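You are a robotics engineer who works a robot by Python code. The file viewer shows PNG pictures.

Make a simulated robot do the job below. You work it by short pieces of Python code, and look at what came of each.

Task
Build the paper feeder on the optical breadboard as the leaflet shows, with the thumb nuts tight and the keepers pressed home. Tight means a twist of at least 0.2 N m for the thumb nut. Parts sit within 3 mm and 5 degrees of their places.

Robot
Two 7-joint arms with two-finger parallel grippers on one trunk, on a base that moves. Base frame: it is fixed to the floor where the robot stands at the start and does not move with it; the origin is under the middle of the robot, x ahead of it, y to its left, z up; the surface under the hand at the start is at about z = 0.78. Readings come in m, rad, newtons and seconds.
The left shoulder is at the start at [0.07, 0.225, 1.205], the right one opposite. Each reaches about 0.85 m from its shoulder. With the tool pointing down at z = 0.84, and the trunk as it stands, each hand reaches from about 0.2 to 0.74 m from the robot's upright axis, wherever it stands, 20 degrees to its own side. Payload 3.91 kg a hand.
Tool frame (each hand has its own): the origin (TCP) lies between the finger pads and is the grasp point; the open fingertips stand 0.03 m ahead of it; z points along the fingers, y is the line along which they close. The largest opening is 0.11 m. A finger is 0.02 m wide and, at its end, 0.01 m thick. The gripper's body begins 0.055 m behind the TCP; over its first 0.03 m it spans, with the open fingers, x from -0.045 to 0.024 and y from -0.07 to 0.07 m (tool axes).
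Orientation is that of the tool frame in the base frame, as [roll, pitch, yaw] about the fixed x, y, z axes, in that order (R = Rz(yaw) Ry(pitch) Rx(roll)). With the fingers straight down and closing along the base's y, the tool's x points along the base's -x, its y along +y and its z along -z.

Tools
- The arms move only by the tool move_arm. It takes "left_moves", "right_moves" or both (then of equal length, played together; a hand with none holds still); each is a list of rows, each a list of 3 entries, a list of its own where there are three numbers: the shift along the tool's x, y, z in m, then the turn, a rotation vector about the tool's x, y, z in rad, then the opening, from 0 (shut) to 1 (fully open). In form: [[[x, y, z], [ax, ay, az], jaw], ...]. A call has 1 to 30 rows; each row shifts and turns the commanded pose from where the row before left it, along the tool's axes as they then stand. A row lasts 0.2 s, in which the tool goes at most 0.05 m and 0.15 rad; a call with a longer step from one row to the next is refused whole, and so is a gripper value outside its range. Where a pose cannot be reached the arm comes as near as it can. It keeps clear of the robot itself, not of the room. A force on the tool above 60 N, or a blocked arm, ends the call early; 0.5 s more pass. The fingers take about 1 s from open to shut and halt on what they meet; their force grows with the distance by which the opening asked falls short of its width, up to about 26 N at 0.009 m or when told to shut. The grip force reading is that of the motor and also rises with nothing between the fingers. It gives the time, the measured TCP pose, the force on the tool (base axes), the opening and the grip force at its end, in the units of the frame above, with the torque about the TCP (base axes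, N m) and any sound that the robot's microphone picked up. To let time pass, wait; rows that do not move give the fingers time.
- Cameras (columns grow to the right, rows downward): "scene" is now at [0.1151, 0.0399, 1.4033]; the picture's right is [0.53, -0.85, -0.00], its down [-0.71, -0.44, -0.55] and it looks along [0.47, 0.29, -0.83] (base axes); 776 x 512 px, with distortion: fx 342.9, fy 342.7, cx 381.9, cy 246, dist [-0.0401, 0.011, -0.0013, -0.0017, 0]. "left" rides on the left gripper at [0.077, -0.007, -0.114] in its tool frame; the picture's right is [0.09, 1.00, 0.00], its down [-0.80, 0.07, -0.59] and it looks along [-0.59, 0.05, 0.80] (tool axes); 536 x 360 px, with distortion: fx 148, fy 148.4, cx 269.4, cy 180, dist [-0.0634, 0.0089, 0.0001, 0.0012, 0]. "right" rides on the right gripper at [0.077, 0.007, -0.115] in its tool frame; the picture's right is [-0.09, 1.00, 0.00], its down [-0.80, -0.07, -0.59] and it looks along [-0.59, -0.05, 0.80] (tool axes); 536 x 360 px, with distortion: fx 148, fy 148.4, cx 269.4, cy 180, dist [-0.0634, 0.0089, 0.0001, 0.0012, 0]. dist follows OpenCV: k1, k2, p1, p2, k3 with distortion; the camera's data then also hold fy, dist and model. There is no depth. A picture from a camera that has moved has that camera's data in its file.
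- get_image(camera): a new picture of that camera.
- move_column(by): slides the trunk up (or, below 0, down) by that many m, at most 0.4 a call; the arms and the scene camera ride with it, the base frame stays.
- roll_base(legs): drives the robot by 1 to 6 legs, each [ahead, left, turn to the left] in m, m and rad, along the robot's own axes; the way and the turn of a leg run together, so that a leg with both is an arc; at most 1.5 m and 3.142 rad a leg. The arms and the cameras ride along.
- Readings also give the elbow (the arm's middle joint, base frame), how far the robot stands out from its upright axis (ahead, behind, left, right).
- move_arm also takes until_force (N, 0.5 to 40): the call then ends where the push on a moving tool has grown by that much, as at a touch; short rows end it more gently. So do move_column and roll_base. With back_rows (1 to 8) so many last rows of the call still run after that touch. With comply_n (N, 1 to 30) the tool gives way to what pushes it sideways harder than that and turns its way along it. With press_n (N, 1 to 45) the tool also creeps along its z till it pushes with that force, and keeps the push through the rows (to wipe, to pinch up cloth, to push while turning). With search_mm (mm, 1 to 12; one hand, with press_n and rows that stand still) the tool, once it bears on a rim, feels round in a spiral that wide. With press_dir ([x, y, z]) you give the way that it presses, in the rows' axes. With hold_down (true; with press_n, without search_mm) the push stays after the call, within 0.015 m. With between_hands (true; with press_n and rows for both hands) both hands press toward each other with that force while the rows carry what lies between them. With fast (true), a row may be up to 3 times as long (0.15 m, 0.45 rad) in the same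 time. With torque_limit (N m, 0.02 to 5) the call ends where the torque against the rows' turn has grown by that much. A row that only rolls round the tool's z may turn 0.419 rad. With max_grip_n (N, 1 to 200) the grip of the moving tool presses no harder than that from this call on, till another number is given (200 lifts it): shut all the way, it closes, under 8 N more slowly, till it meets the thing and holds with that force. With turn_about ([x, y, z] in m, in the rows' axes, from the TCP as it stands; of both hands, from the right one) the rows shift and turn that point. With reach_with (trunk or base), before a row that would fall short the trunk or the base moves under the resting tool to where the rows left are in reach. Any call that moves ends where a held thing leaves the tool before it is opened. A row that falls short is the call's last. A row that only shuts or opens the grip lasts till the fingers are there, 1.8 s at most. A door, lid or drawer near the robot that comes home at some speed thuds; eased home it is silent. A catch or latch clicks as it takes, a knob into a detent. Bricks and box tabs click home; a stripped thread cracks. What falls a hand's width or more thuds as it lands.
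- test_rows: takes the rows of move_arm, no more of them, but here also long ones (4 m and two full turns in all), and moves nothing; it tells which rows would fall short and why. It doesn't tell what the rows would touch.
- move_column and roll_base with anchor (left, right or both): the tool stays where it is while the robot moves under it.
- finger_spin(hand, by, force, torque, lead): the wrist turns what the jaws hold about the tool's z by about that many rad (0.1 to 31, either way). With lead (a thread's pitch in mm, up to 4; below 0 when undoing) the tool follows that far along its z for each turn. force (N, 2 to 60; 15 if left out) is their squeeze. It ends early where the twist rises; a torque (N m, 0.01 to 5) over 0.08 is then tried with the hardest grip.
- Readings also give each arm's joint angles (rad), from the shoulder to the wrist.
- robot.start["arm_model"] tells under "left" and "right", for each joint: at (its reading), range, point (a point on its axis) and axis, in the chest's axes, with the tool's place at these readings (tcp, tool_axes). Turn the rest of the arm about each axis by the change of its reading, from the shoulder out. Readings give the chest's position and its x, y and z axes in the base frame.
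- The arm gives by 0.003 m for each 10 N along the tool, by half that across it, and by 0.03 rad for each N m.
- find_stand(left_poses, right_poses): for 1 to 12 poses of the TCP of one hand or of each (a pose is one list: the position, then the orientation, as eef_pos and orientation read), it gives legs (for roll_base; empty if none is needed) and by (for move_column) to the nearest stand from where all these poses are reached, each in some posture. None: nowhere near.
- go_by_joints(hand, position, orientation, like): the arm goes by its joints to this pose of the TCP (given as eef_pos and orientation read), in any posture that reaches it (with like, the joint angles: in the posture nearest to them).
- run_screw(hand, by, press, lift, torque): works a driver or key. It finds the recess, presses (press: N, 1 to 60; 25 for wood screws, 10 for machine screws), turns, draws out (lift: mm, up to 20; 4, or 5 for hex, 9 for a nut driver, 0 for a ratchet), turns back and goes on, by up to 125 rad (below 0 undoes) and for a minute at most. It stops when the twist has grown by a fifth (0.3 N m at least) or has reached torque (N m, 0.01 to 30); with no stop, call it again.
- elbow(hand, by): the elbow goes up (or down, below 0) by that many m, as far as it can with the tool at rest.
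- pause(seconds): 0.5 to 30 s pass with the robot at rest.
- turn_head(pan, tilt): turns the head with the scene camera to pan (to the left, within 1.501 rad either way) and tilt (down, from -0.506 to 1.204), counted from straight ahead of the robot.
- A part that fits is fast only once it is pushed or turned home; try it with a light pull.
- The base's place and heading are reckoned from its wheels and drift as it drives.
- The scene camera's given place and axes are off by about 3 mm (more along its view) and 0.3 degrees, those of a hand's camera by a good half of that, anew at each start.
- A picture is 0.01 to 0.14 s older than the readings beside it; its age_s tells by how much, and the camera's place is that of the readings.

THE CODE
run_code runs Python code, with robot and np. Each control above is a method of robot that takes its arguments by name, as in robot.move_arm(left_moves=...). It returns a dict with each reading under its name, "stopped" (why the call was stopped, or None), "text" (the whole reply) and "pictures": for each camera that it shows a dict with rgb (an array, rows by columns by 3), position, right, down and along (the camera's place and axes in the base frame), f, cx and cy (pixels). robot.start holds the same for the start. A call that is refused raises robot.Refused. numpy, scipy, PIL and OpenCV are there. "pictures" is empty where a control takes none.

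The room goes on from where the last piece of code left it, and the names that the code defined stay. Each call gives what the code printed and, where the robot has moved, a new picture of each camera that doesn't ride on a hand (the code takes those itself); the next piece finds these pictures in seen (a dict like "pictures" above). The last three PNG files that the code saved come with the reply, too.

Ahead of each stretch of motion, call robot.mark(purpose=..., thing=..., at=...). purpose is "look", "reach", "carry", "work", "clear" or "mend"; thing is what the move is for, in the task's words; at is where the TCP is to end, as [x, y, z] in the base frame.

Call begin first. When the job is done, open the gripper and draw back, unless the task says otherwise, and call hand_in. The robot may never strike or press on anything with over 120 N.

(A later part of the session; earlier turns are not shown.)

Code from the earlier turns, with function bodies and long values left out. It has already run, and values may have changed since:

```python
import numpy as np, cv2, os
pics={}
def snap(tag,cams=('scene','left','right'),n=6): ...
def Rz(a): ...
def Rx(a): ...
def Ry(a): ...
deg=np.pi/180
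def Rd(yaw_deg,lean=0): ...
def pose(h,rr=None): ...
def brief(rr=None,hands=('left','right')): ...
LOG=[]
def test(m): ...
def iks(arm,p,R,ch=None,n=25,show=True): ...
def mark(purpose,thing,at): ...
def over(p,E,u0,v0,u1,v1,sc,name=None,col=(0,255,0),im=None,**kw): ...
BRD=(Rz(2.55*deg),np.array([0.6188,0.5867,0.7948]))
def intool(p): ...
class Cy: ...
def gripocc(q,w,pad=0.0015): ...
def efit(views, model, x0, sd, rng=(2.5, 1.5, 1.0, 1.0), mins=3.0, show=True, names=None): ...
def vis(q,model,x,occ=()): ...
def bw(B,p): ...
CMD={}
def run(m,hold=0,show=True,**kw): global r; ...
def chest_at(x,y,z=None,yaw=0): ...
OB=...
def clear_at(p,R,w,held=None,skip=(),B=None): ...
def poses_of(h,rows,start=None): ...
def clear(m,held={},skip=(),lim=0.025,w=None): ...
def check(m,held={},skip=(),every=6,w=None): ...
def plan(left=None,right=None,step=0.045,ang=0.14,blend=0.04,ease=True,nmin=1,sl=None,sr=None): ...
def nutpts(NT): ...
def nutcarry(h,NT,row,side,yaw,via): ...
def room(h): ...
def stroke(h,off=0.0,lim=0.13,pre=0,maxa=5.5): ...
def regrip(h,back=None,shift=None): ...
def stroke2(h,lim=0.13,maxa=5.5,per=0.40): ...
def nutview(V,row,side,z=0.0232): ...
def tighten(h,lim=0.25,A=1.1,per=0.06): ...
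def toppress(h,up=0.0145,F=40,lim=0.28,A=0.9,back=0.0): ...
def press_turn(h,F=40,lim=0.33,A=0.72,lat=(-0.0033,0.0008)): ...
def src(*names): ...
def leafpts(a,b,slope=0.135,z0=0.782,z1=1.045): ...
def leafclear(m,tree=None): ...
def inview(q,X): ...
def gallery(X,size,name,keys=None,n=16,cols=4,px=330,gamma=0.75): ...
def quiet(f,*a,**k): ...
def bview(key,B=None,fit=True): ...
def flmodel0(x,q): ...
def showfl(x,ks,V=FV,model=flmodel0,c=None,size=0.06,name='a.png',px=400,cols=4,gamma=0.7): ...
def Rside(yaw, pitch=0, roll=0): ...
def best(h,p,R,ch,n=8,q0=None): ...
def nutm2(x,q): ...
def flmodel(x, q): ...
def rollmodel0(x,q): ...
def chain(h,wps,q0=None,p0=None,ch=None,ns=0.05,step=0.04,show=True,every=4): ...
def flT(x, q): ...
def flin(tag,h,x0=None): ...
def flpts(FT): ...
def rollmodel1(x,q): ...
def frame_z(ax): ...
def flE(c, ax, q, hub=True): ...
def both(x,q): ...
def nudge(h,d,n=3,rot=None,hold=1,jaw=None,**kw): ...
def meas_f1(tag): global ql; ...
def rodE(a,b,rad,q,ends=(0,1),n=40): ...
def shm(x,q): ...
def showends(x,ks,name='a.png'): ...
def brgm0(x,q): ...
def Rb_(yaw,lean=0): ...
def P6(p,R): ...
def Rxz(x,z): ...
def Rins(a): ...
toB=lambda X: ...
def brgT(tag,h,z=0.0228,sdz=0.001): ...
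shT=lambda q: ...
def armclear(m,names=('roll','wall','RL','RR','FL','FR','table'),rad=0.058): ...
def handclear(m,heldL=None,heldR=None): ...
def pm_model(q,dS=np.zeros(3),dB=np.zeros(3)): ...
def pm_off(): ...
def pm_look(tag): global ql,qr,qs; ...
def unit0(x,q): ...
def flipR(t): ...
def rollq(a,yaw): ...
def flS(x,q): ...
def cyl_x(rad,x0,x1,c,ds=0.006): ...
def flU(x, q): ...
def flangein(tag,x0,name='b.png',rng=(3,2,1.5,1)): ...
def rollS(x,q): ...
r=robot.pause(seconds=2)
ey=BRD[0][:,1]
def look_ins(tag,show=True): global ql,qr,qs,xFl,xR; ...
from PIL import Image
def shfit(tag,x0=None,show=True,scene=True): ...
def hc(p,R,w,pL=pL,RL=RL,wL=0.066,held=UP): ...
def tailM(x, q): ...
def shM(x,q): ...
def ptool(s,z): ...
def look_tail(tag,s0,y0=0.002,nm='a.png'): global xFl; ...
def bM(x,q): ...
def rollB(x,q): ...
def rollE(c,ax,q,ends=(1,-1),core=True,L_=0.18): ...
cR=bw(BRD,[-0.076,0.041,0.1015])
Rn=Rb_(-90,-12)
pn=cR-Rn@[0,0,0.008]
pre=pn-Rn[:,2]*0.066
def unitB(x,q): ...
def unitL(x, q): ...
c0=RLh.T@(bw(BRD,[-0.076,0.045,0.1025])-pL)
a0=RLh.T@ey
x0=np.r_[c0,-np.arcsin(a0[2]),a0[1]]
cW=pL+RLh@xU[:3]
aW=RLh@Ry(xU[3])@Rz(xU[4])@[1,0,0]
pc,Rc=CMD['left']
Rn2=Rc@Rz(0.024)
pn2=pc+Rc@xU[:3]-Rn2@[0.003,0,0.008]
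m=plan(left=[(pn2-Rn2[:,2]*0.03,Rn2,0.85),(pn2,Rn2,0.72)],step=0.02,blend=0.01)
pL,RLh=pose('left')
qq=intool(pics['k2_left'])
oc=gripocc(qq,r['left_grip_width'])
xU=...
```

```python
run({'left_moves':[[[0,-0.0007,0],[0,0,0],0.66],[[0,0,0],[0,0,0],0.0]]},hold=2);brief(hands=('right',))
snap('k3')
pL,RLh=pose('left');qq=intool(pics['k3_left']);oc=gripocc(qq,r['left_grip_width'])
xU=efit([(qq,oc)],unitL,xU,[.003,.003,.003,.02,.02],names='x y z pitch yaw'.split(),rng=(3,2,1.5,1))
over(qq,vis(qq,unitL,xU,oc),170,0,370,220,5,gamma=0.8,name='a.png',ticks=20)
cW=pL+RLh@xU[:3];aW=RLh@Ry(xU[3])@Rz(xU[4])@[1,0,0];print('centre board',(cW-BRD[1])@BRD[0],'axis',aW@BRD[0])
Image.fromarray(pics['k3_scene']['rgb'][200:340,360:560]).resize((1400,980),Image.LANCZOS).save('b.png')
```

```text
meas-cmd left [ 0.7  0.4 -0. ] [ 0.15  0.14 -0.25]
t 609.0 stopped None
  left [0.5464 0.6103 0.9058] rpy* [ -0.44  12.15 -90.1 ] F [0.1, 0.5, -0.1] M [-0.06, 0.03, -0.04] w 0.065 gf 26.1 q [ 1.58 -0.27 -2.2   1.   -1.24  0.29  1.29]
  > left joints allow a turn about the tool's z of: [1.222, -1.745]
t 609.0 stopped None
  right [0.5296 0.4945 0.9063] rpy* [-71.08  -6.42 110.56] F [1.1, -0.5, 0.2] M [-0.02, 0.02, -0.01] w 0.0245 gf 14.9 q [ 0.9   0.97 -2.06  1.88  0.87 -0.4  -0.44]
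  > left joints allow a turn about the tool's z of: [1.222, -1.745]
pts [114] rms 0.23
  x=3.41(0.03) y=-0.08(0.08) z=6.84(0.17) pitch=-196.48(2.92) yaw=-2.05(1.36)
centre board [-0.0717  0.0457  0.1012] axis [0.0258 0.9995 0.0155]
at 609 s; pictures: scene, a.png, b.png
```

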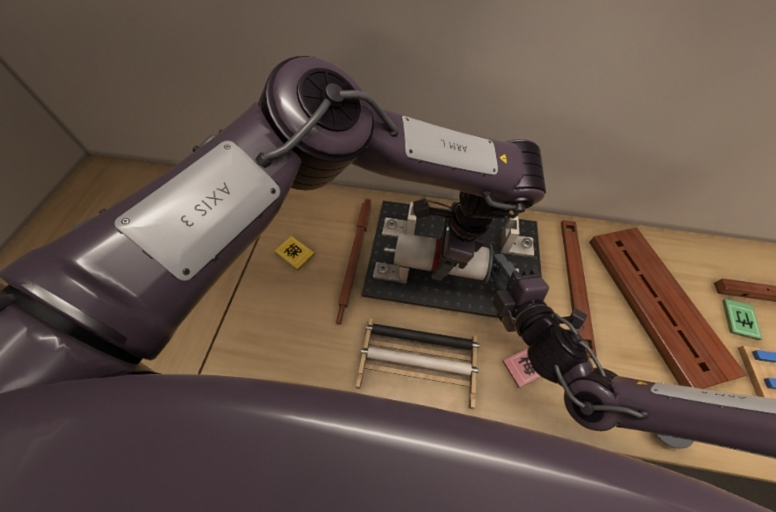

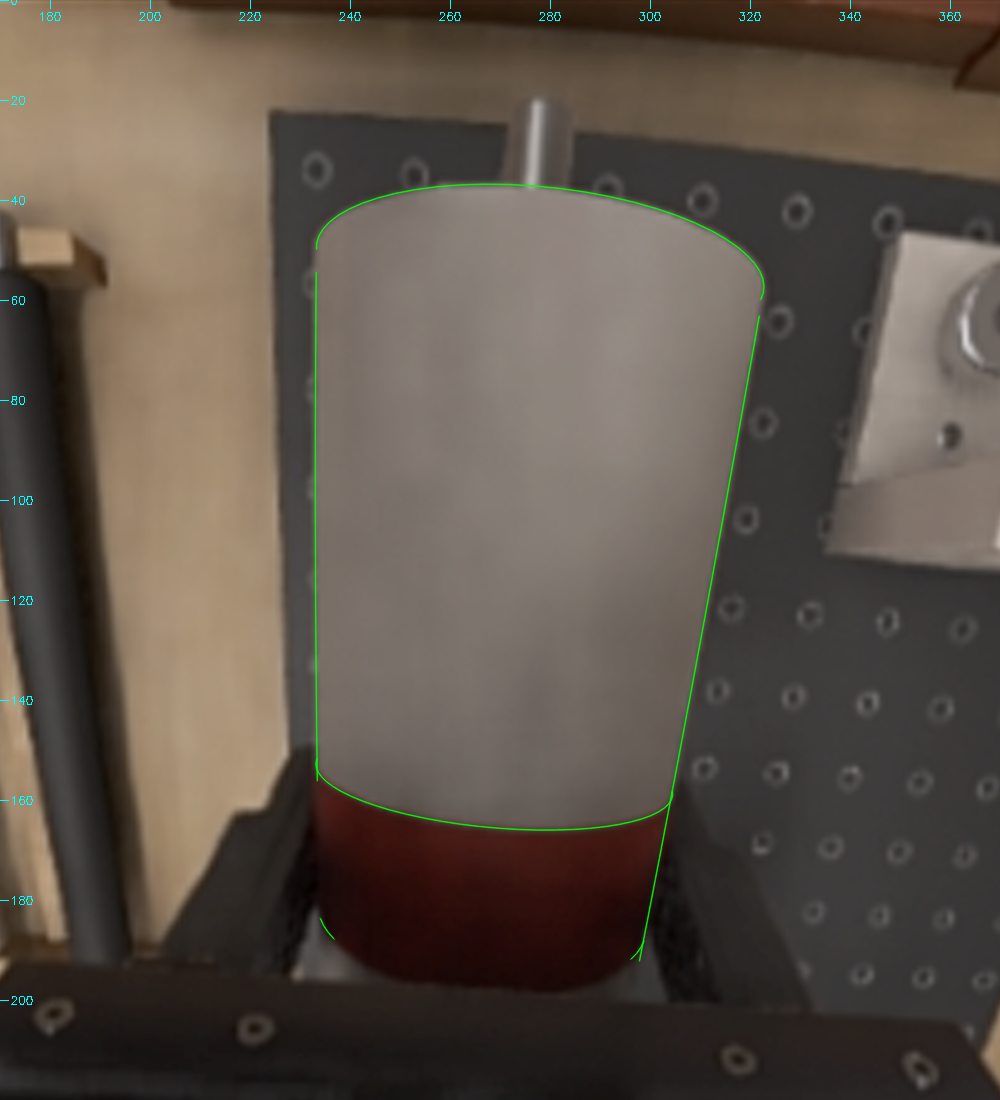

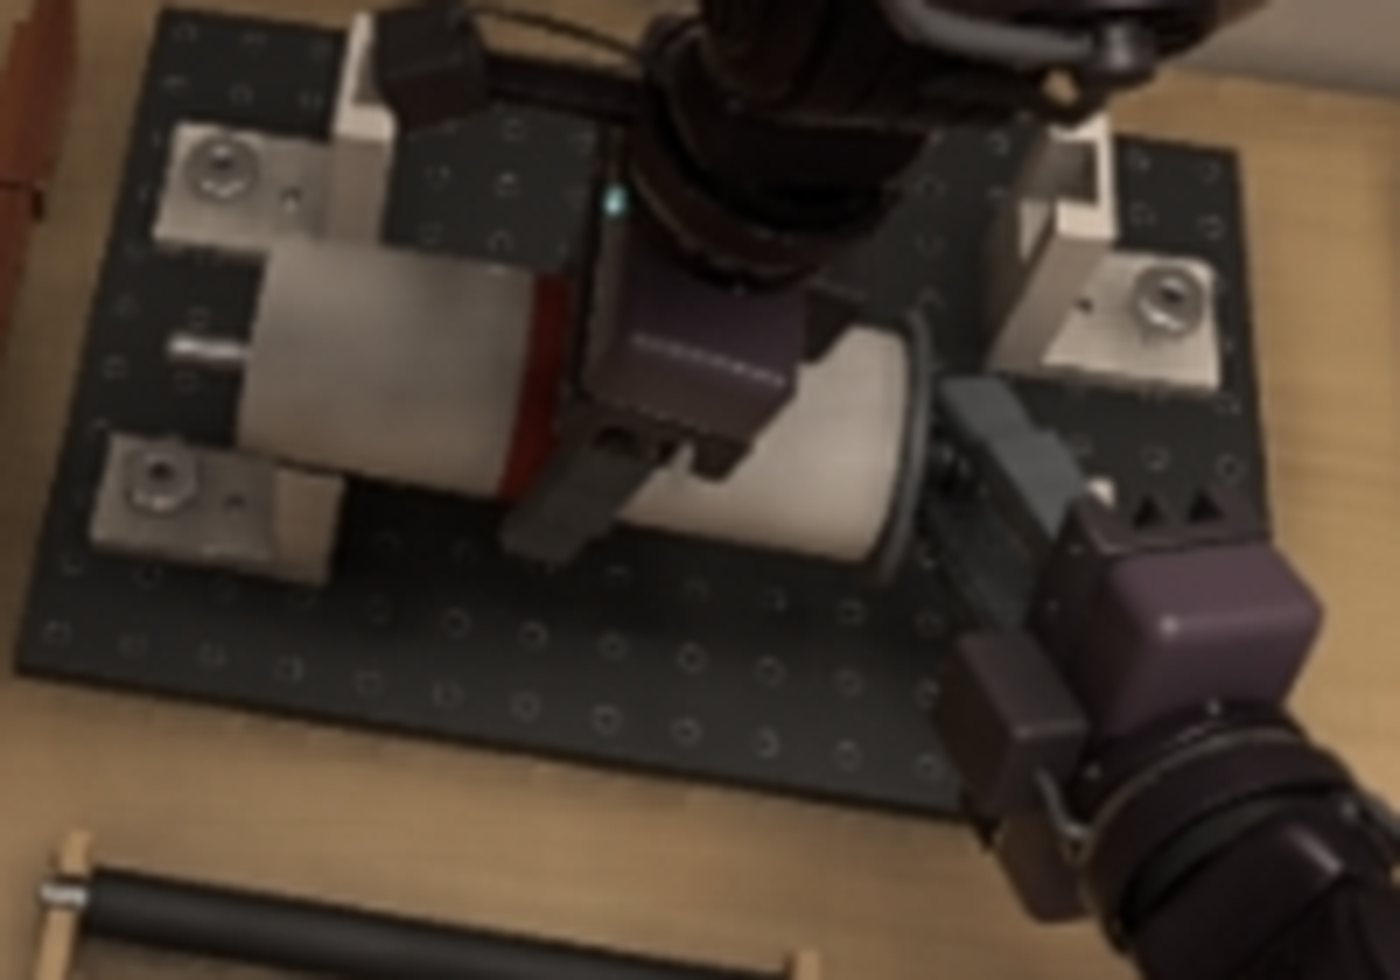

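```python
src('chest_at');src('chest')
axT=Ry(xU[3])@Rz(xU[4])@np.array([1.,0,0]);cU=xU[:3].copy()
def Lpose(c,d,B=None):
    # left pose that puts the roll centre at board point c with the open end along board direction d
    B=B or BRD;d=B[0]@np.array(d,float);A=Rxz(axT,np.cross(np.cross(axT,[0,0,1.]),axT));W=Rxz(d,np.cross(np.cross(d,[0,0,-1.]),d));R=W@A.T
    return bw(B,c)-R@cU,R
pD,RD=Lpose([0.05,-0.123-0.119,0.075],[0,-1,0]);pF,RF=Lpose([0.05,0,0.060],[0,-1,0]);print(pD,pF,RD)
RT=BRD[0]@Rside(90,0);pT=bw(BRD,[0.05,-0.123-0.232-0.056-0.01,0.068])
for st in ((0.13,0.33,1.25),(0.13,0.28,1.25),(0.10,0.33,1.25),(0.13,0.33,1.309)):
    print('=====',st);ch=chest_at(st[0],st[1],0,st[2]) if True else None
    for nm_,h,p,R in (('dock','left',pD,RD),('final','left',pF,RF),('thread','right',pT,RT),('fl2 y-90','right',bw(BRD,[-0.3005,-0.4165,0.037]),Rd(-90)),('fl2 y180','right',bw(BRD,[-0.3005,-0.4165,0.037]),Rd(180)),('brg','right',np.array([0.536,-0.191,0.812]),Rd(180))):
        o=iks(h,p,R,ch,n=8,show=False);print(nm_,[(np.round(q,2).tolist(),round(mg,2),np.round(el,2).tolist()) for q,mg,el in o[:2]])
```

```text
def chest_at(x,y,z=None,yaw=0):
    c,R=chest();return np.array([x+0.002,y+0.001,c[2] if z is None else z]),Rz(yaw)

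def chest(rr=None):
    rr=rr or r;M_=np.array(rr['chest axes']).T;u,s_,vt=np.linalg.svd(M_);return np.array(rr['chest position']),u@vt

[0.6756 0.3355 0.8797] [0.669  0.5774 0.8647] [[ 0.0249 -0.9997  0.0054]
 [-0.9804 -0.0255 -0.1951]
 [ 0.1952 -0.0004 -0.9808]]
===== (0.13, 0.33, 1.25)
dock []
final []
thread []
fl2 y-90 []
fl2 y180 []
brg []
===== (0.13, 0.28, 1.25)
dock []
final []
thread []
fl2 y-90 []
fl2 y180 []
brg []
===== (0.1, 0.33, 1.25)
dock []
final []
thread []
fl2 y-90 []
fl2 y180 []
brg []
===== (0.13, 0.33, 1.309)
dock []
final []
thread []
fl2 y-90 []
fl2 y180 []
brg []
at 609 s; pictures: none, as the robot has not moved
```

```python
for st in ((0.13,0.33,1.25),(0.13,0.28,1.25),(0.13,0.33,1.309)):
    print('=====',st);ch=chest_at(*st)
    for nm_,h,p,R in (('dock','left',pD,RD),('final','left',pF,RF),('thread','right',pT,RT),('fl2 y-90','right',bw(BRD,[-0.3005,-0.4165,0.037]),Rd(-90)),('fl2 y180','right',bw(BRD,[-0.3005,-0.4165,0.037]),Rd(180)),('brg','right',np.array([0.536,-0.191,0.812]),Rd(180))):
        o=iks(h,p,R,ch,n=8,show=False);print(nm_,[(np.round(q,2).tolist(),round(float(mg),2),np.round(el,2).tolist()) for q,mg,el in o[:2]])
print(r['text'])
```

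```text
===== (0.13, 0.33, 1.25)
dock [([0.52, -0.26, -0.41, 1.23, 0.91, -1.79, 1.19], 0.15, [0.36, 0.47, 1.01]), ([0.45, -0.34, -0.01, 1.3, -0.58, -1.77, 2.32], 0.06, [0.34, 0.45, 1.01])]
final [([1.59, 0.74, -2.06, 1.37, -0.98, 0.26, -2.44], 0.48, [0.43, 0.74, 1.25]), ([0.4, 0.02, 0.01, 1.43, 0.72, -1.9, 0.89], 0.1, [0.33, 0.56, 0.98])]
thread [([0.89, 0.58, -1.61, 0.65, 0.24, 1.52, -2.03], 0.49, [0.4, -0.04, 1.08]), ([0.97, 0.14, 1.22, 0.11, 0.88, -2.0, 0.08], 0.01, [0.45, 0.04, 1.09])]
fl2 y-90 [([-0.56, 0.65, -0.7, 2.43, 1.07, -1.64, 1.42], 0.09, [0.08, -0.07, 1.03]), ([-0.85, -0.11, 0.07, 2.44, -0.8, -1.6, 2.24], 0.07, [-0.01, 0.13, 1.04])]
fl2 y180 [([1.06, 1.0, -1.84, 2.41, -1.28, -0.69, -0.23], 0.1, [0.35, -0.14, 1.16]), ([2.72, 2.42, 2.3, 2.41, 1.27, -1.67, 2.92], 0.08, [0.11, -0.08, 1.03])]
brg [([1.53, 0.13, 2.15, 1.38, 1.0, 0.07, 0.03], 0.42, [0.49, 0.05, 1.23]), ([1.23, 1.32, -1.74, 1.36, -1.06, 0.02, -1.51], 0.4, [0.29, -0.18, 1.21])]
===== (0.13, 0.28, 1.25)
dock [([1.59, 0.31, -2.01, 1.29, -0.99, 0.24, -2.08], 0.48, [0.49, 0.58, 1.25]), ([0.42, -0.2, -0.25, 1.39, 0.48, -1.81, 1.44], 0.2, [0.34, 0.44, 0.99])]
final [([1.62, 0.8, -2.11, 1.33, -0.98, 0.32, -2.54], 0.46, [0.42, 0.71, 1.25]), ([1.72, -0.19, 2.32, 1.3, 1.09, 0.24, -1.09], 0.21, [0.49, 0.46, 1.28])]
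thread [([0.91, 0.57, -1.61, 0.77, 0.09, 1.39, -2.17], 0.62, [0.41, -0.09, 1.09]), ([0.98, 0.06, 1.23, 0.11, 1.04, -1.95, -0.06], 0.06, [0.45, 0.02, 1.09])]
fl2 y-90 [([1.36, 0.62, -2.13, 2.37, -1.19, -0.59, -1.46], 0.14, [0.44, -0.11, 1.19]), ([-0.29, 0.71, -1.01, 2.39, 0.95, -1.69, 1.77], 0.13, [0.14, -0.13, 1.02])]
fl2 y180 [([1.71, 0.31, -2.48, 2.4, -0.81, -0.48, 0.26], 0.08, [0.49, -0.03, 1.28])]
brg [([1.25, 1.31, -1.76, 1.5, -1.07, -0.05, -1.38], 0.4, [0.29, -0.23, 1.22]), ([1.57, -0.01, 2.18, 1.53, 0.96, 0.03, 0.05], 0.38, [0.5, 0.04, 1.24])]
===== (0.13, 0.33, 1.309)
dock [([1.43, 0.14, -1.98, 1.06, -0.96, 0.18, -2.12], 0.51, [0.49, 0.58, 1.26]), ([0.93, 0.1, -0.91, 0.87, -1.38, -0.66, -2.68], 0.08, [0.45, 0.57, 1.14])]
final [([1.46, 0.67, -2.06, 1.25, -0.89, 0.25, -2.48], 0.5, [0.44, 0.73, 1.27]), ([0.35, -0.11, 0.31, 1.36, -0.08, -1.71, 1.43], 0.29, [0.32, 0.53, 1.04])]
thread []
fl2 y-90 [([0.92, 0.99, -1.86, 2.24, -1.05, -0.78, -2.06], 0.28, [0.34, -0.14, 1.19])]
fl2 y180 [([-0.68, 0.29, -0.51, 2.23, 1.1, -1.44, 2.61], 0.28, [0.03, 0.03, 1.07]), ([0.98, 0.97, -1.93, 2.24, -1.02, -0.77, -0.47], 0.27, [0.35, -0.13, 1.2])]
brg [([1.32, 0.14, 2.1, 1.19, 1.02, -0.05, 0.19], 0.45, [0.48, 0.05, 1.23]), ([0.18, 0.15, 0.67, 1.33, 0.22, -1.57, 2.24], 0.44, [0.27, 0.05, 1.02])]
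clock: 609.0
left_eef_pos: [0.5464, 0.6103, 0.9058]
left_orientation: [-3.134, -0.212, 1.569]
left_wrist_force: [0.1, 0.5, -0.1]
left_mean force: [-0.97, 1.28, 0.05]
left_moment: [-0.06, 0.03, -0.04]
left_grip_width: 0.065
left_gripper_force: 26.1
left_joint angles: [1.585, -0.267, -2.197, 0.997, -1.244, 0.29, 1.29]
left_elbow: [0.4047, 0.7792, 1.2967]
right_eef_pos: [0.5296, 0.4945, 0.9063]
right_orientation: [-1.901, 0.112, -1.212]
right_wrist_force: [1.1, -0.5, 0.2]
right_mean force: [0.49, -0.71, -0.38]
right_moment: [-0.02, 0.02, -0.01]
right_grip_width: 0.0245
right_gripper_force: 14.9
right_joint angles: [0.897, 0.972, -2.061, 1.878, 0.867, -0.403, -0.438]
right_elbow: [0.2557, 0.1836, 1.1801]
left joints allow a turn about the tool's z of: [1.222, -1.745]
trunk travel left (down, up): [-0.799, 0.141]
robot x, y, heading: [0.0496, 0.6487, -0.005]
stands out: [0.554, 0.265, 0.29, 0.542]
chest position: [0.0553, 0.645, 1.3031]
chest axes: [[1.0, -0.0022, -0.0042], [0.0022, 1.0, 0.0018], [0.0042, -0.0018, 1.0]]
head pan, tilt: [0.202, 0.998]
at 609 s; pictures: none, as the robot has not moved
```

```python
seen_=[]
for l in LOG:
    k=l.get('robot x, y, heading')
    if k is not None and (not seen_ or np.abs(np.array(k)-seen_[-1][0]).max()>0.01): seen_.append((np.array(k),l['chest position'][2],l['stands out']))
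for s_ in seen_: print(s_)
for k,p in pics.items():
    rd=p.get('read',{})
    if k.endswith('scene') and rd.get('robot x, y, heading',[0])[0]>0.09: print(k,rd['robot x, y, heading'],rd['chest position'][2],end='; ')
```

```text
(array([ 0.0581,  0.4657, -0.009 ]), 1.2065, [0.548, 0.265, 0.552, 0.542])
(array([ 0.1343, -0.0526, -0.027 ]), 1.2831, [0.668, 0.265, 0.402, 0.371])
(array([ 0.1222,  0.4698, -0.008 ]), 1.2832, [0.564, 0.265, 0.457, 0.342])
(array([ 0.1263, -0.3249, -0.002 ]), 1.2869, [0.596, 0.265, 0.525, 0.592])
(array([0.1099, 0.4738, 0.002 ]), 1.2892, [0.621, 0.265, 0.537, 0.302])
(array([ 0.0497,  0.6487, -0.005 ]), 1.309, [0.611, 0.265, 0.459, 0.294])
M_scene [0.1343, -0.0526, -0.027] 1.2914; N_scene [0.1343, -0.0526, -0.027] 1.2831; O_scene [0.1343, -0.0526, -0.027] 1.2831; P_scene [0.1222, 0.4699, -0.008] 1.2859; Q_scene [0.1222, 0.4698, -0.008] 1.2832; R_scene [0.1222, 0.4699, -0.008] 1.2832; S_scene [0.1222, 0.4698, -0.008] 1.2832; T_scene [0.1222, 0.4698, -0.008] 1.2821; U_scene [0.1222, 0.4698, -0.008] 1.2774; V_scene [0.1222, 0.4698, -0.008] 1.2807; W_scene [0.1222, 0.4698, -0.008] 1.2807; X_scene [0.1223, 0.4699, -0.008] 1.2807; Y_scene [0.1222, 0.4698, -0.008] 1.282; Z0_scene [0.1222, 0.4698, -0.008] 1.2824; Z1_scene [0.1222, 0.4699, -0.008] 1.2812; Z2_scene [0.1222, 0.4698, -0.008] 1.2811; Z3_scene [0.1222, 0.4699, -0.008] 1.2832; Z4_scene [0.1222, 0.4698, -0.008] 1.2831; Z5_scene [0.1222, 0.4698, -0.008] 1.2813; a_scene [0.1222, 0.4698, -0.008] 1.285; c_scene [0.1222, 0.4698, -0.008] 1.2822; d_scene [0.1222, 0.4699, -0.008] 1.2818; e_scene [0.1222, 0.4699, -0.008] 1.2816; f_scene [0.1222, 0.4699, -0.008] 1.2703; g_scene [0.1222, 0.4699, -0.008] 1.2675; h_scene [0.1226, 0.4698, -0.008] 1.2671; i_scene [0.1223, 0.4699, -0.008] 1.2667; j_scene [0.1222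, 0.4698, -0.008] 1.2724; k_scene [0.1222, 0.4698, -0.008] 1.2732; m_scene [0.1222, 0.4698, -0.008] 1.2851; n_scene [0.1222, 0.4698, -0.008] 1.2838; n3a_scene [0.1222, 0.4699, -0.008] 1.2852; n3b_scene [0.1222, 0.4698, -0.008] 1.2762; n3c_scene [0.1222, 0.4698, -0.008] 1.2762; n3d_scene [0.1222, 0.4698, -0.008] 1.2762; fl0_scene [0.1222, 0.4699, -0.008] 1.2826; n4a_scene [0.1263, -0.3248, -0.002] 1.2839; n4b_scene [0.1263, -0.3249, -0.002] 1.2869; n4d_scene [0.1099, 0.4737, 0.002] 1.2889; n4f_scene [0.1099, 0.4738, 0.002] 1.2892; n4h_scene [0.1099, 0.4738, 0.002] 1.2893; n4i_scene [0.1099, 0.4738, 0.002] 1.2885; n4j_scene [0.11, 0.4738, 0.002] 1.288; n4k_scene [0.1099, 0.4738, 0.002] 1.2875; n4l_scene [0.1099, 0.4738, 0.002] 1.2878; n4m_scene [0.1099, 0.4738, 0.002] 1.2878; f1a_scene [0.1099, 0.4738, 0.002] 1.2871; f1c_scene [0.1099, 0.4738, 0.002] 1.3603; f1d_scene [0.1099, 0.4738, 0.002] 1.3616; f1e_scene [0.1099, 0.4738, 0.002] 1.3615; f1f_scene [0.1099, 0.4738, 0.002] 1.3606; f1g_scene [0.1099, 0.4738, 0.002] 1.3609; f1h_scene [0.1099, 0.4738, 0.002] 1.3609;
at 609 s; pictures: none, as the robot has not moved
```

```python
AU=Rxz(axT,np.cross(np.cross(axT,[0,0,1.]),axT))   # unit axes in the left tool frame (x: toward the open end)
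def upts(parts): return np.vstack([cyl_x(rad,x0,x1,[0,0,0]) for rad,x0,x1 in parts])@AU.T+cU
UP2=upts([(0.033,-0.09,0.09),(0.04,-0.097,-0.091),(0.03,-0.097,-0.096),(0.02,-0.097,-0.096),(0.013,-0.120,-0.097),(0.005,0.09,0.115),(0.02,0.089,0.09)])
OB.pop('roll',None)
pL,RLh=pose('left');pR,RR=pose('right');CMD['left']=(pL,RLh);CMD['right']=(pR,RR)
cb0=(pL+RLh@cU-BRD[1])@BRD[0];cH=cb0+[0,0,0.045]
def Lp(th,c): return Lpose(c,[np.sin(th*deg),np.cos(th*deg),0])
wl=[(*Lp(1.0,cH),0.0)]+[(*Lp(th,cH),0.0) for th in (45,90,135,180)]
pRt=np.array([0.255,0.484,0.888]);RRt=Rd(-115)
wr=[(pR-ey*0.02-RR[:,2]*0.03,RR,0.345),(np.array([0.40,0.40,0.94]),Rxz([0.6,-0.8,0.3],[0.55,0.1,-0.8]),0.33),(np.array([0.31,0.42,0.91]),Rd(180),0.33),(pRt,RRt,0.33)]
m=plan(left=wl,right=wr,step=0.03,blend=0.03)
check(m,held={'left':UP2},every=3);handclear(m,heldL=UP2);armclear(m)
print([ (round(np.linalg.norm(p-pL)*1000),round(np.linalg.norm(p2-pR)*1000)) for (p,R,w),(p2,R2,w2) in zip(poses_of('left',m['left_moves']),poses_of('right',m['right_moves']))][:14])
```

```text
25 rows: every row is in reach
 clearance left {'held-FL': (6, 0)}
 clearance right {'fing-FR': (11, 1)}
   2 [0.543 0.61  0.953] [ 1.71 -0.2  -2.14  1.17 -1.25  0.28  1.19] e 0.000 elbow [0.41 0.79 1.33]
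   5 [0.541 0.611 0.953] [ 1.78 -0.18 -2.19  1.31 -1.14  0.24  0.89] e 0.000 elbow [0.41 0.8  1.35]
   8 [0.54  0.612 0.953] [ 1.84 -0.14 -2.25  1.43 -1.    0.19  0.58] e 0.000 elbow [0.41 0.81 1.37]
   11 [0.539 0.614 0.953] [ 1.91 -0.11 -2.31  1.53 -0.85  0.17  0.23] e 0.000 elbow [0.41 0.82 1.39]
   14 [0.539 0.616 0.953] [ 1.96 -0.09 -2.38  1.6  -0.68  0.17 -0.14] e 0.000 elbow [0.4  0.83 1.4 ]
   17 [0.54  0.618 0.953] [ 2.   -0.08 -2.46  1.62 -0.52  0.22 -0.53] e 0.000 elbow [0.4  0.83 1.41]
   20 [0.542 0.619 0.953] [ 2.03 -0.1  -2.55  1.61 -0.37  0.31 -0.91] e 0.000 elbow [0.4  0.83 1.42]
   23 [0.543 0.619 0.953] [ 2.02 -0.09 -2.57  1.56 -0.32  0.41 -1.31] e 0.002 elbow [0.4  0.83 1.42]
   24 [0.543 0.619 0.953] [ 2.01 -0.08 -2.57  1.55 -0.32  0.42 -1.37] e 0.001 elbow [0.4  0.83 1.42]
   2 [0.48  0.451 0.922] [ 0.97  1.22 -2.13  2.09  0.74 -0.4  -0.54] e 0.000 elbow [0.21 0.14 1.22]
   5 [0.43  0.42  0.933] [ 1.14  1.47 -2.13  2.33  0.25 -0.6  -0.64] e 0.000 elbow [0.16 0.12 1.27]
   8 [0.385 0.402 0.937] [ 1.26  1.57 -2.03  2.45 -0.37 -0.72 -0.52] e 0.000 elbow [0.14 0.12 1.29]
   11 [0.35  0.41  0.925] [ 1.33  1.45 -1.97  2.43 -0.82 -0.61 -0.46] e 0.000 elbow [0.17 0.12 1.28]
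   14 [0.315 0.418 0.913] [ 1.37  1.22 -1.96  2.39 -1.14 -0.5  -0.42] e 0.000 elbow [0.24 0.14 1.27]
   17 [0.292 0.437 0.904] [ 1.35  1.08 -1.99  2.4  -1.2  -0.52 -0.64] e 0.000 elbow [0.27 0.16 1.26]
   20 [0.272 0.46  0.897] [ 1.32  0.96 -2.03  2.41 -1.2  -0.59 -0.91] e 0.000 elbow [0.3  0.18 1.25]
   23 [0.254 0.481 0.889] [ 1.3   0.83 -2.07  2.41 -1.2  -0.64 -1.15] e 0.000 elbow [0.33 0.21 1.23]
   24 [0.252 0.484 0.888] [ 1.29  0.81 -2.08  2.4  -1.2  -0.65 -1.18] e 0.000 elbow [0.33 0.21 1.23]
 hands {'Lheld-Rfing': (2, 0)}
 arm left {}
 arm right {}
[(8, 8), (16, 16), (30, 30), (45, 44), (45, 54), (45, 65), (45, 74), (45, 84), (45, 94), (45, 104), (45, 114), (45, 124), (45, 134), (45, 144)]
at 609 s; pictures: scene
```

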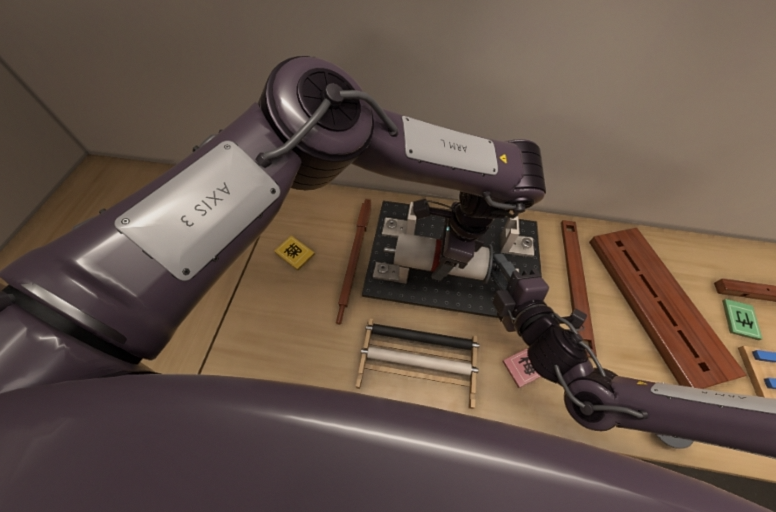

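```python
p1=pR-ey*0.025-RR[:,2]*0.035
m=plan(right=[(p1,RR,0.345)],step=0.02);m={'right_moves':[[[0,0,0],[0,0,0],0.345]]+[[a[0],a[1],0.345] for a in m['right_moves']]};clear(m)
mark('clear','bearing 1',p1)
run(m,hold=1,max_grip_n=200);brief(hands=('left',))
snap('k4')
def ufit(tag,show=True,nm='a.png'):
    global xU
    qq=intool(pics[tag+'_left']);rd=pics[tag+'_left']['read'];oc=gripocc(qq,rd['left_grip_width']);pL,RLh=pose('left',rd)
    xU=efit([(qq,oc)],unitL,xU,[.003,.003,.003,.02,.02],names='x y z pitch yaw'.split(),rng=(3,2,1.5,1))
    if show: over(qq,vis(qq,unitL,xU,oc),170,0,370,220,5,gamma=0.8,name=nm,ticks=20)
    cW=pL+RLh@xU[:3];aW=RLh@Ry(xU[3])@Rz(xU[4])@[1,0,0];print('centre board',(cW-BRD[1])@BRD[0],'axis',aW@BRD[0])
ufit('k4',False)
Image.fromarray(pics['k4_scene']['rgb'][220:320,420:560]).resize((1400,1000),Image.LANCZOS).save('b.png')
Image.fromarray(pics['k4_right']['rgb'][90:220,200:340]).resize((1120,1040),Image.LANCZOS).save('c.png')
```

```text
clearance right {'fing-FR': (8, 3)}
  meas-cmd right [ 1.1  0.5 -0.3] [0.05 0.02 0.  ]
t 610.8 stopped None
  right [0.5008 0.4572 0.9173] rpy* [-71.08  -6.47 110.56] F [0.1, -0.7, -0.2] M [0.01, -0.02, -0.01] w 0.0379 gf 0.0 q [ 0.88  1.12 -2.09  1.97  0.89 -0.32 -0.47]
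  > right joints allow a turn about the tool's z of: [3.491, -2.618]
t 610.8 stopped None
  left [0.5465 0.61   0.9053] rpy* [ -0.44  12.61 -90.1 ] F [-0.8, -0.5, -0.3] M [0.15, -0.01, 0.02] w 0.065 gf 25.8 q [ 1.58 -0.27 -2.2   0.99 -1.25  0.29  1.29]
  > right joints allow a turn about the tool's z of: [3.491, -2.618]
pts [113] rms 0.22
  x=3.40(0.03) y=-0.06(0.08) z=6.92(0.17) pitch=-193.29(2.92) yaw=-2.04(1.36)
centre board [-0.0716  0.0454  0.1006] axis [0.0258 0.9993 0.0267]
at 611 s; pictures: scene, b.png, c.png
```

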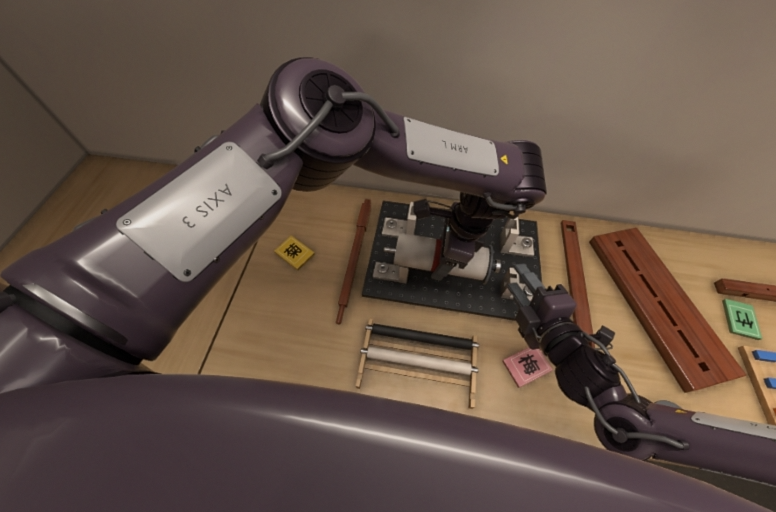

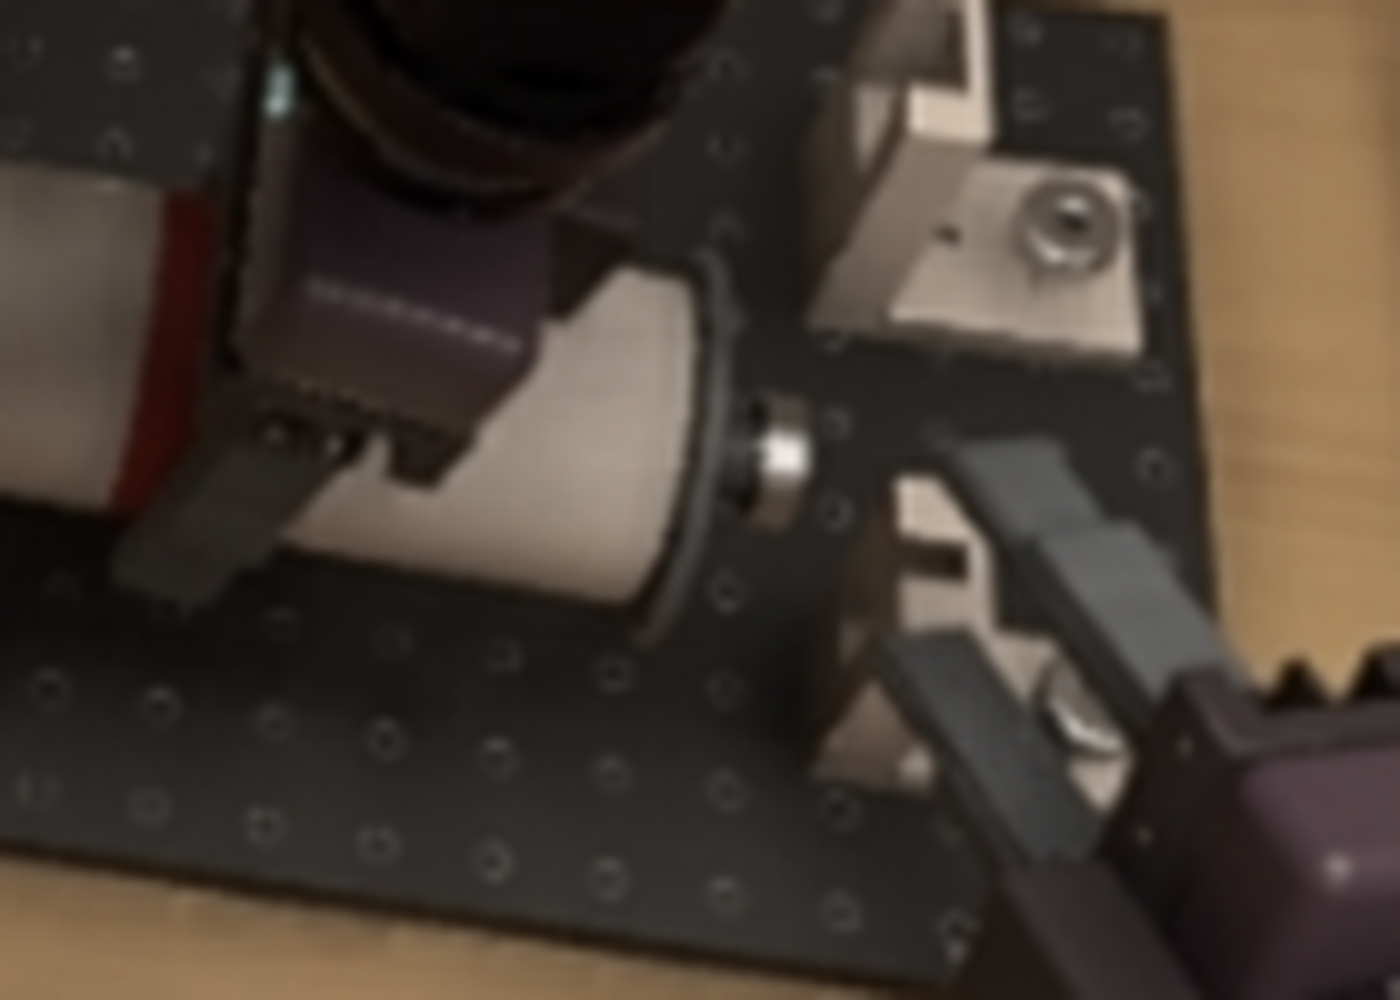

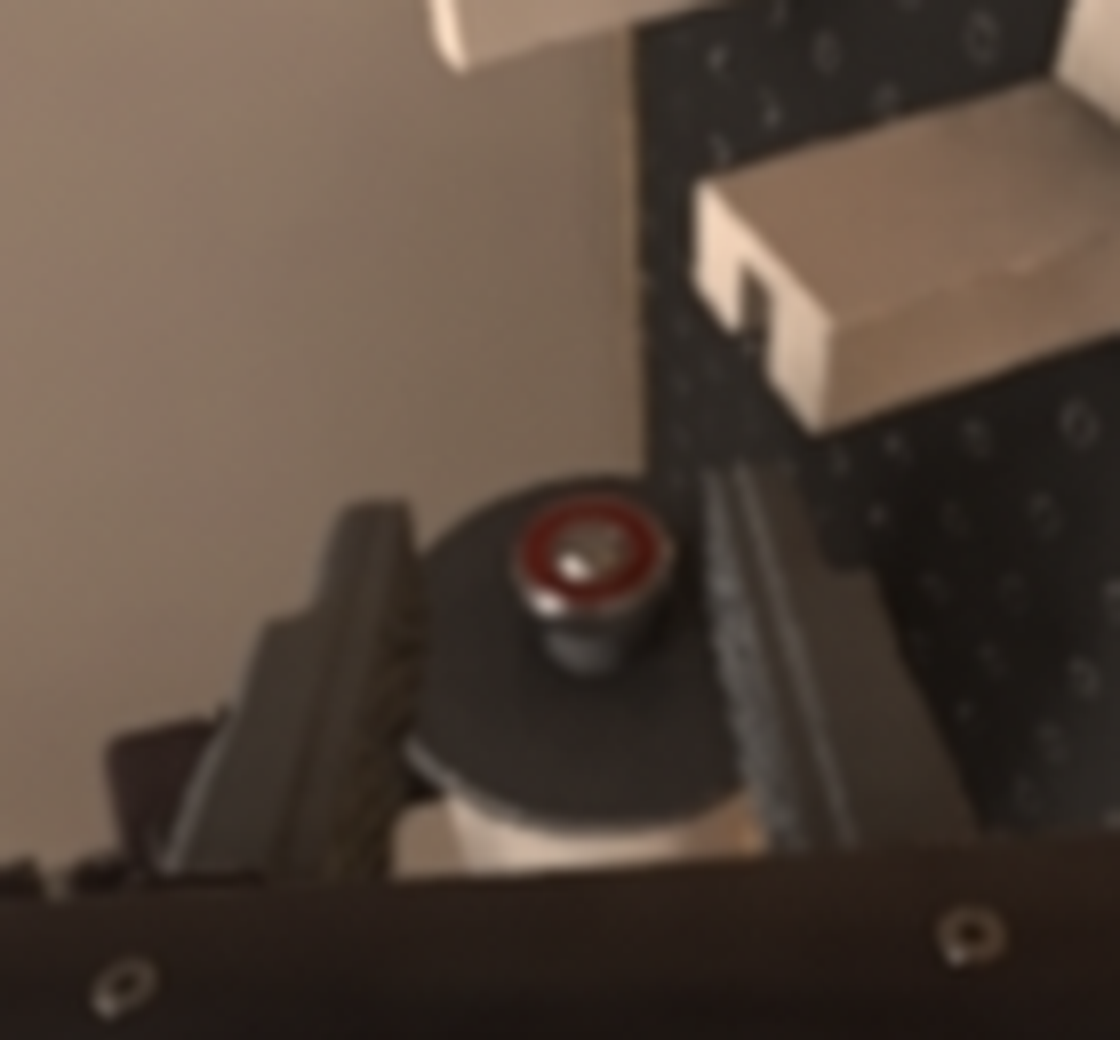

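```python
CMD['left']=pose('left');pL,RLh=pose('left');pR,RR=CMD['right']
cb0=(pL+RLh@cU-BRD[1])@BRD[0];cH=cb0+[0,0,0.046]
wl=[(*Lp(1.0,cH),0.0)]+[(*Lp(th,cH),0.0) for th in (45,90,135,180)]
wr=[(np.array([0.41,0.39,0.925]),Rxz([0.6,-0.8,0.3],[0.55,0.1,-0.8]),0.33),(np.array([0.31,0.41,0.903]),Rd(180),0.33),(pRt,RRt,0.33)]
m=plan(left=wl,right=wr,step=0.02,ang=0.125,blend=0.03)
test(m);clear(m,{'left':UP2});handclear(m,heldL=UP2)
mark('carry','roll unit',wl[-1][0])
run({k:v[:4] for k,v in m.items()},hold=0)
snap('k5');ufit('k5',False)
m2={k:v[4:] for k,v in m.items()}
```

```text
29 rows: every row is in reach
 clearance left {'held-FL': (3, 0)}
 clearance right {'fing-FR': (16, 0)}
 hands {'Lheld-Rfing': (27, 0)}
  meas-cmd left [-3.   0.8  1.1] [-0.43 -0.32  0.19]
  meas-cmd right [-1.8 -0.5  1.2] [ 0.33 -0.04  0.  ]
t 612.0 stopped None
  left [0.5427 0.6112 0.9525] rpy* [  0.38  10.89 -99.9 ] F [-0.1, 0.5, -4.7] M [0.02, -0.02, -0.01] w 0.065 gf 25.7 q [ 1.73 -0.19 -2.15  1.2  -1.23  0.28  1.21]
  right [0.4567 0.4256 0.9222] rpy* [-53.83   5.5  115.71] F [0.2, 0.6, -0.9] M [-0.02, 0.05, 0.01] w 0.0379 gf 0.1 q [ 1.05  1.37 -2.14  2.2   0.48 -0.46 -0.6 ]
  > left joints allow a turn about the tool's z of: [1.745, -1.92]
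  > right joints allow a turn about the tool's z of: [3.491, -2.443]
pts [111] rms 0.23
  x=3.37(0.03) y=0.02(0.08) z=6.91(0.18) pitch=-194.12(3.03) yaw=-3.63(1.43)
centre board [-0.0744  0.0464  0.1477] axis [ 0.1967  0.9805 -0.0041]
at 612 s; pictures: scene
```

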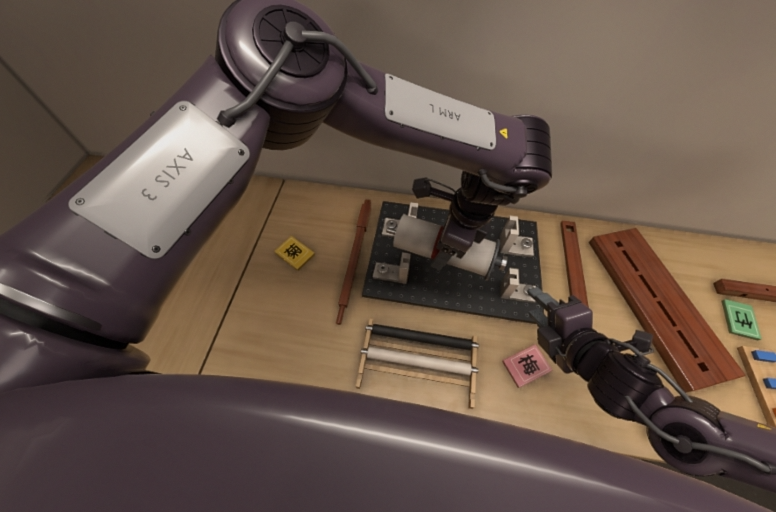

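```python
run(m2,hold=0)
snap('k6');ufit('k6',True)
Image.fromarray(pics['k6_scene']['rgb'][170:330,340:560]).resize((1320,960),Image.LANCZOS).save('b.png')
```

```text
meas-cmd left [-1.7  0.6  2.4] [-0.71 -0.14  0.33]
  meas-cmd right [-0.5 -1.5 -2.3] [0.13 0.29 0.2 ]
t 617.4 stopped None
  left [0.5445 0.6201 0.9538] rpy* [-0.15 11.97 91.76] F [0.6, 0.2, -3.9] M [-0.02, 0.0, 0.01] w 0.065 gf 26.2 q [ 1.82  0.13 -2.23  1.52 -0.74  0.29 -1.65]
  right [0.2545 0.4825 0.8857] rpy* [  -0.32    0.   -114.8 ] F [0.3, -0.4, -0.4] M [0.01, 0.01, 0.02] w 0.037 gf 0.0 q [ 1.29  0.82 -2.08  2.4  -1.19 -0.65 -1.2 ]
  > left joints allow a turn about the tool's z of: [1.571, -5.061]
  > right joints allow a turn about the tool's z of: [4.189, -1.92]
pts [116] rms 0.18
  x=3.35(0.03) y=0.06(0.08) z=7.04(0.17) pitch=-193.49(2.90) yaw=-4.28(1.28)
centre board [-0.0733  0.046   0.1489] axis [ 0.008  -0.9998  0.0155]
at 617 s; pictures: scene, a.png, b.png
```

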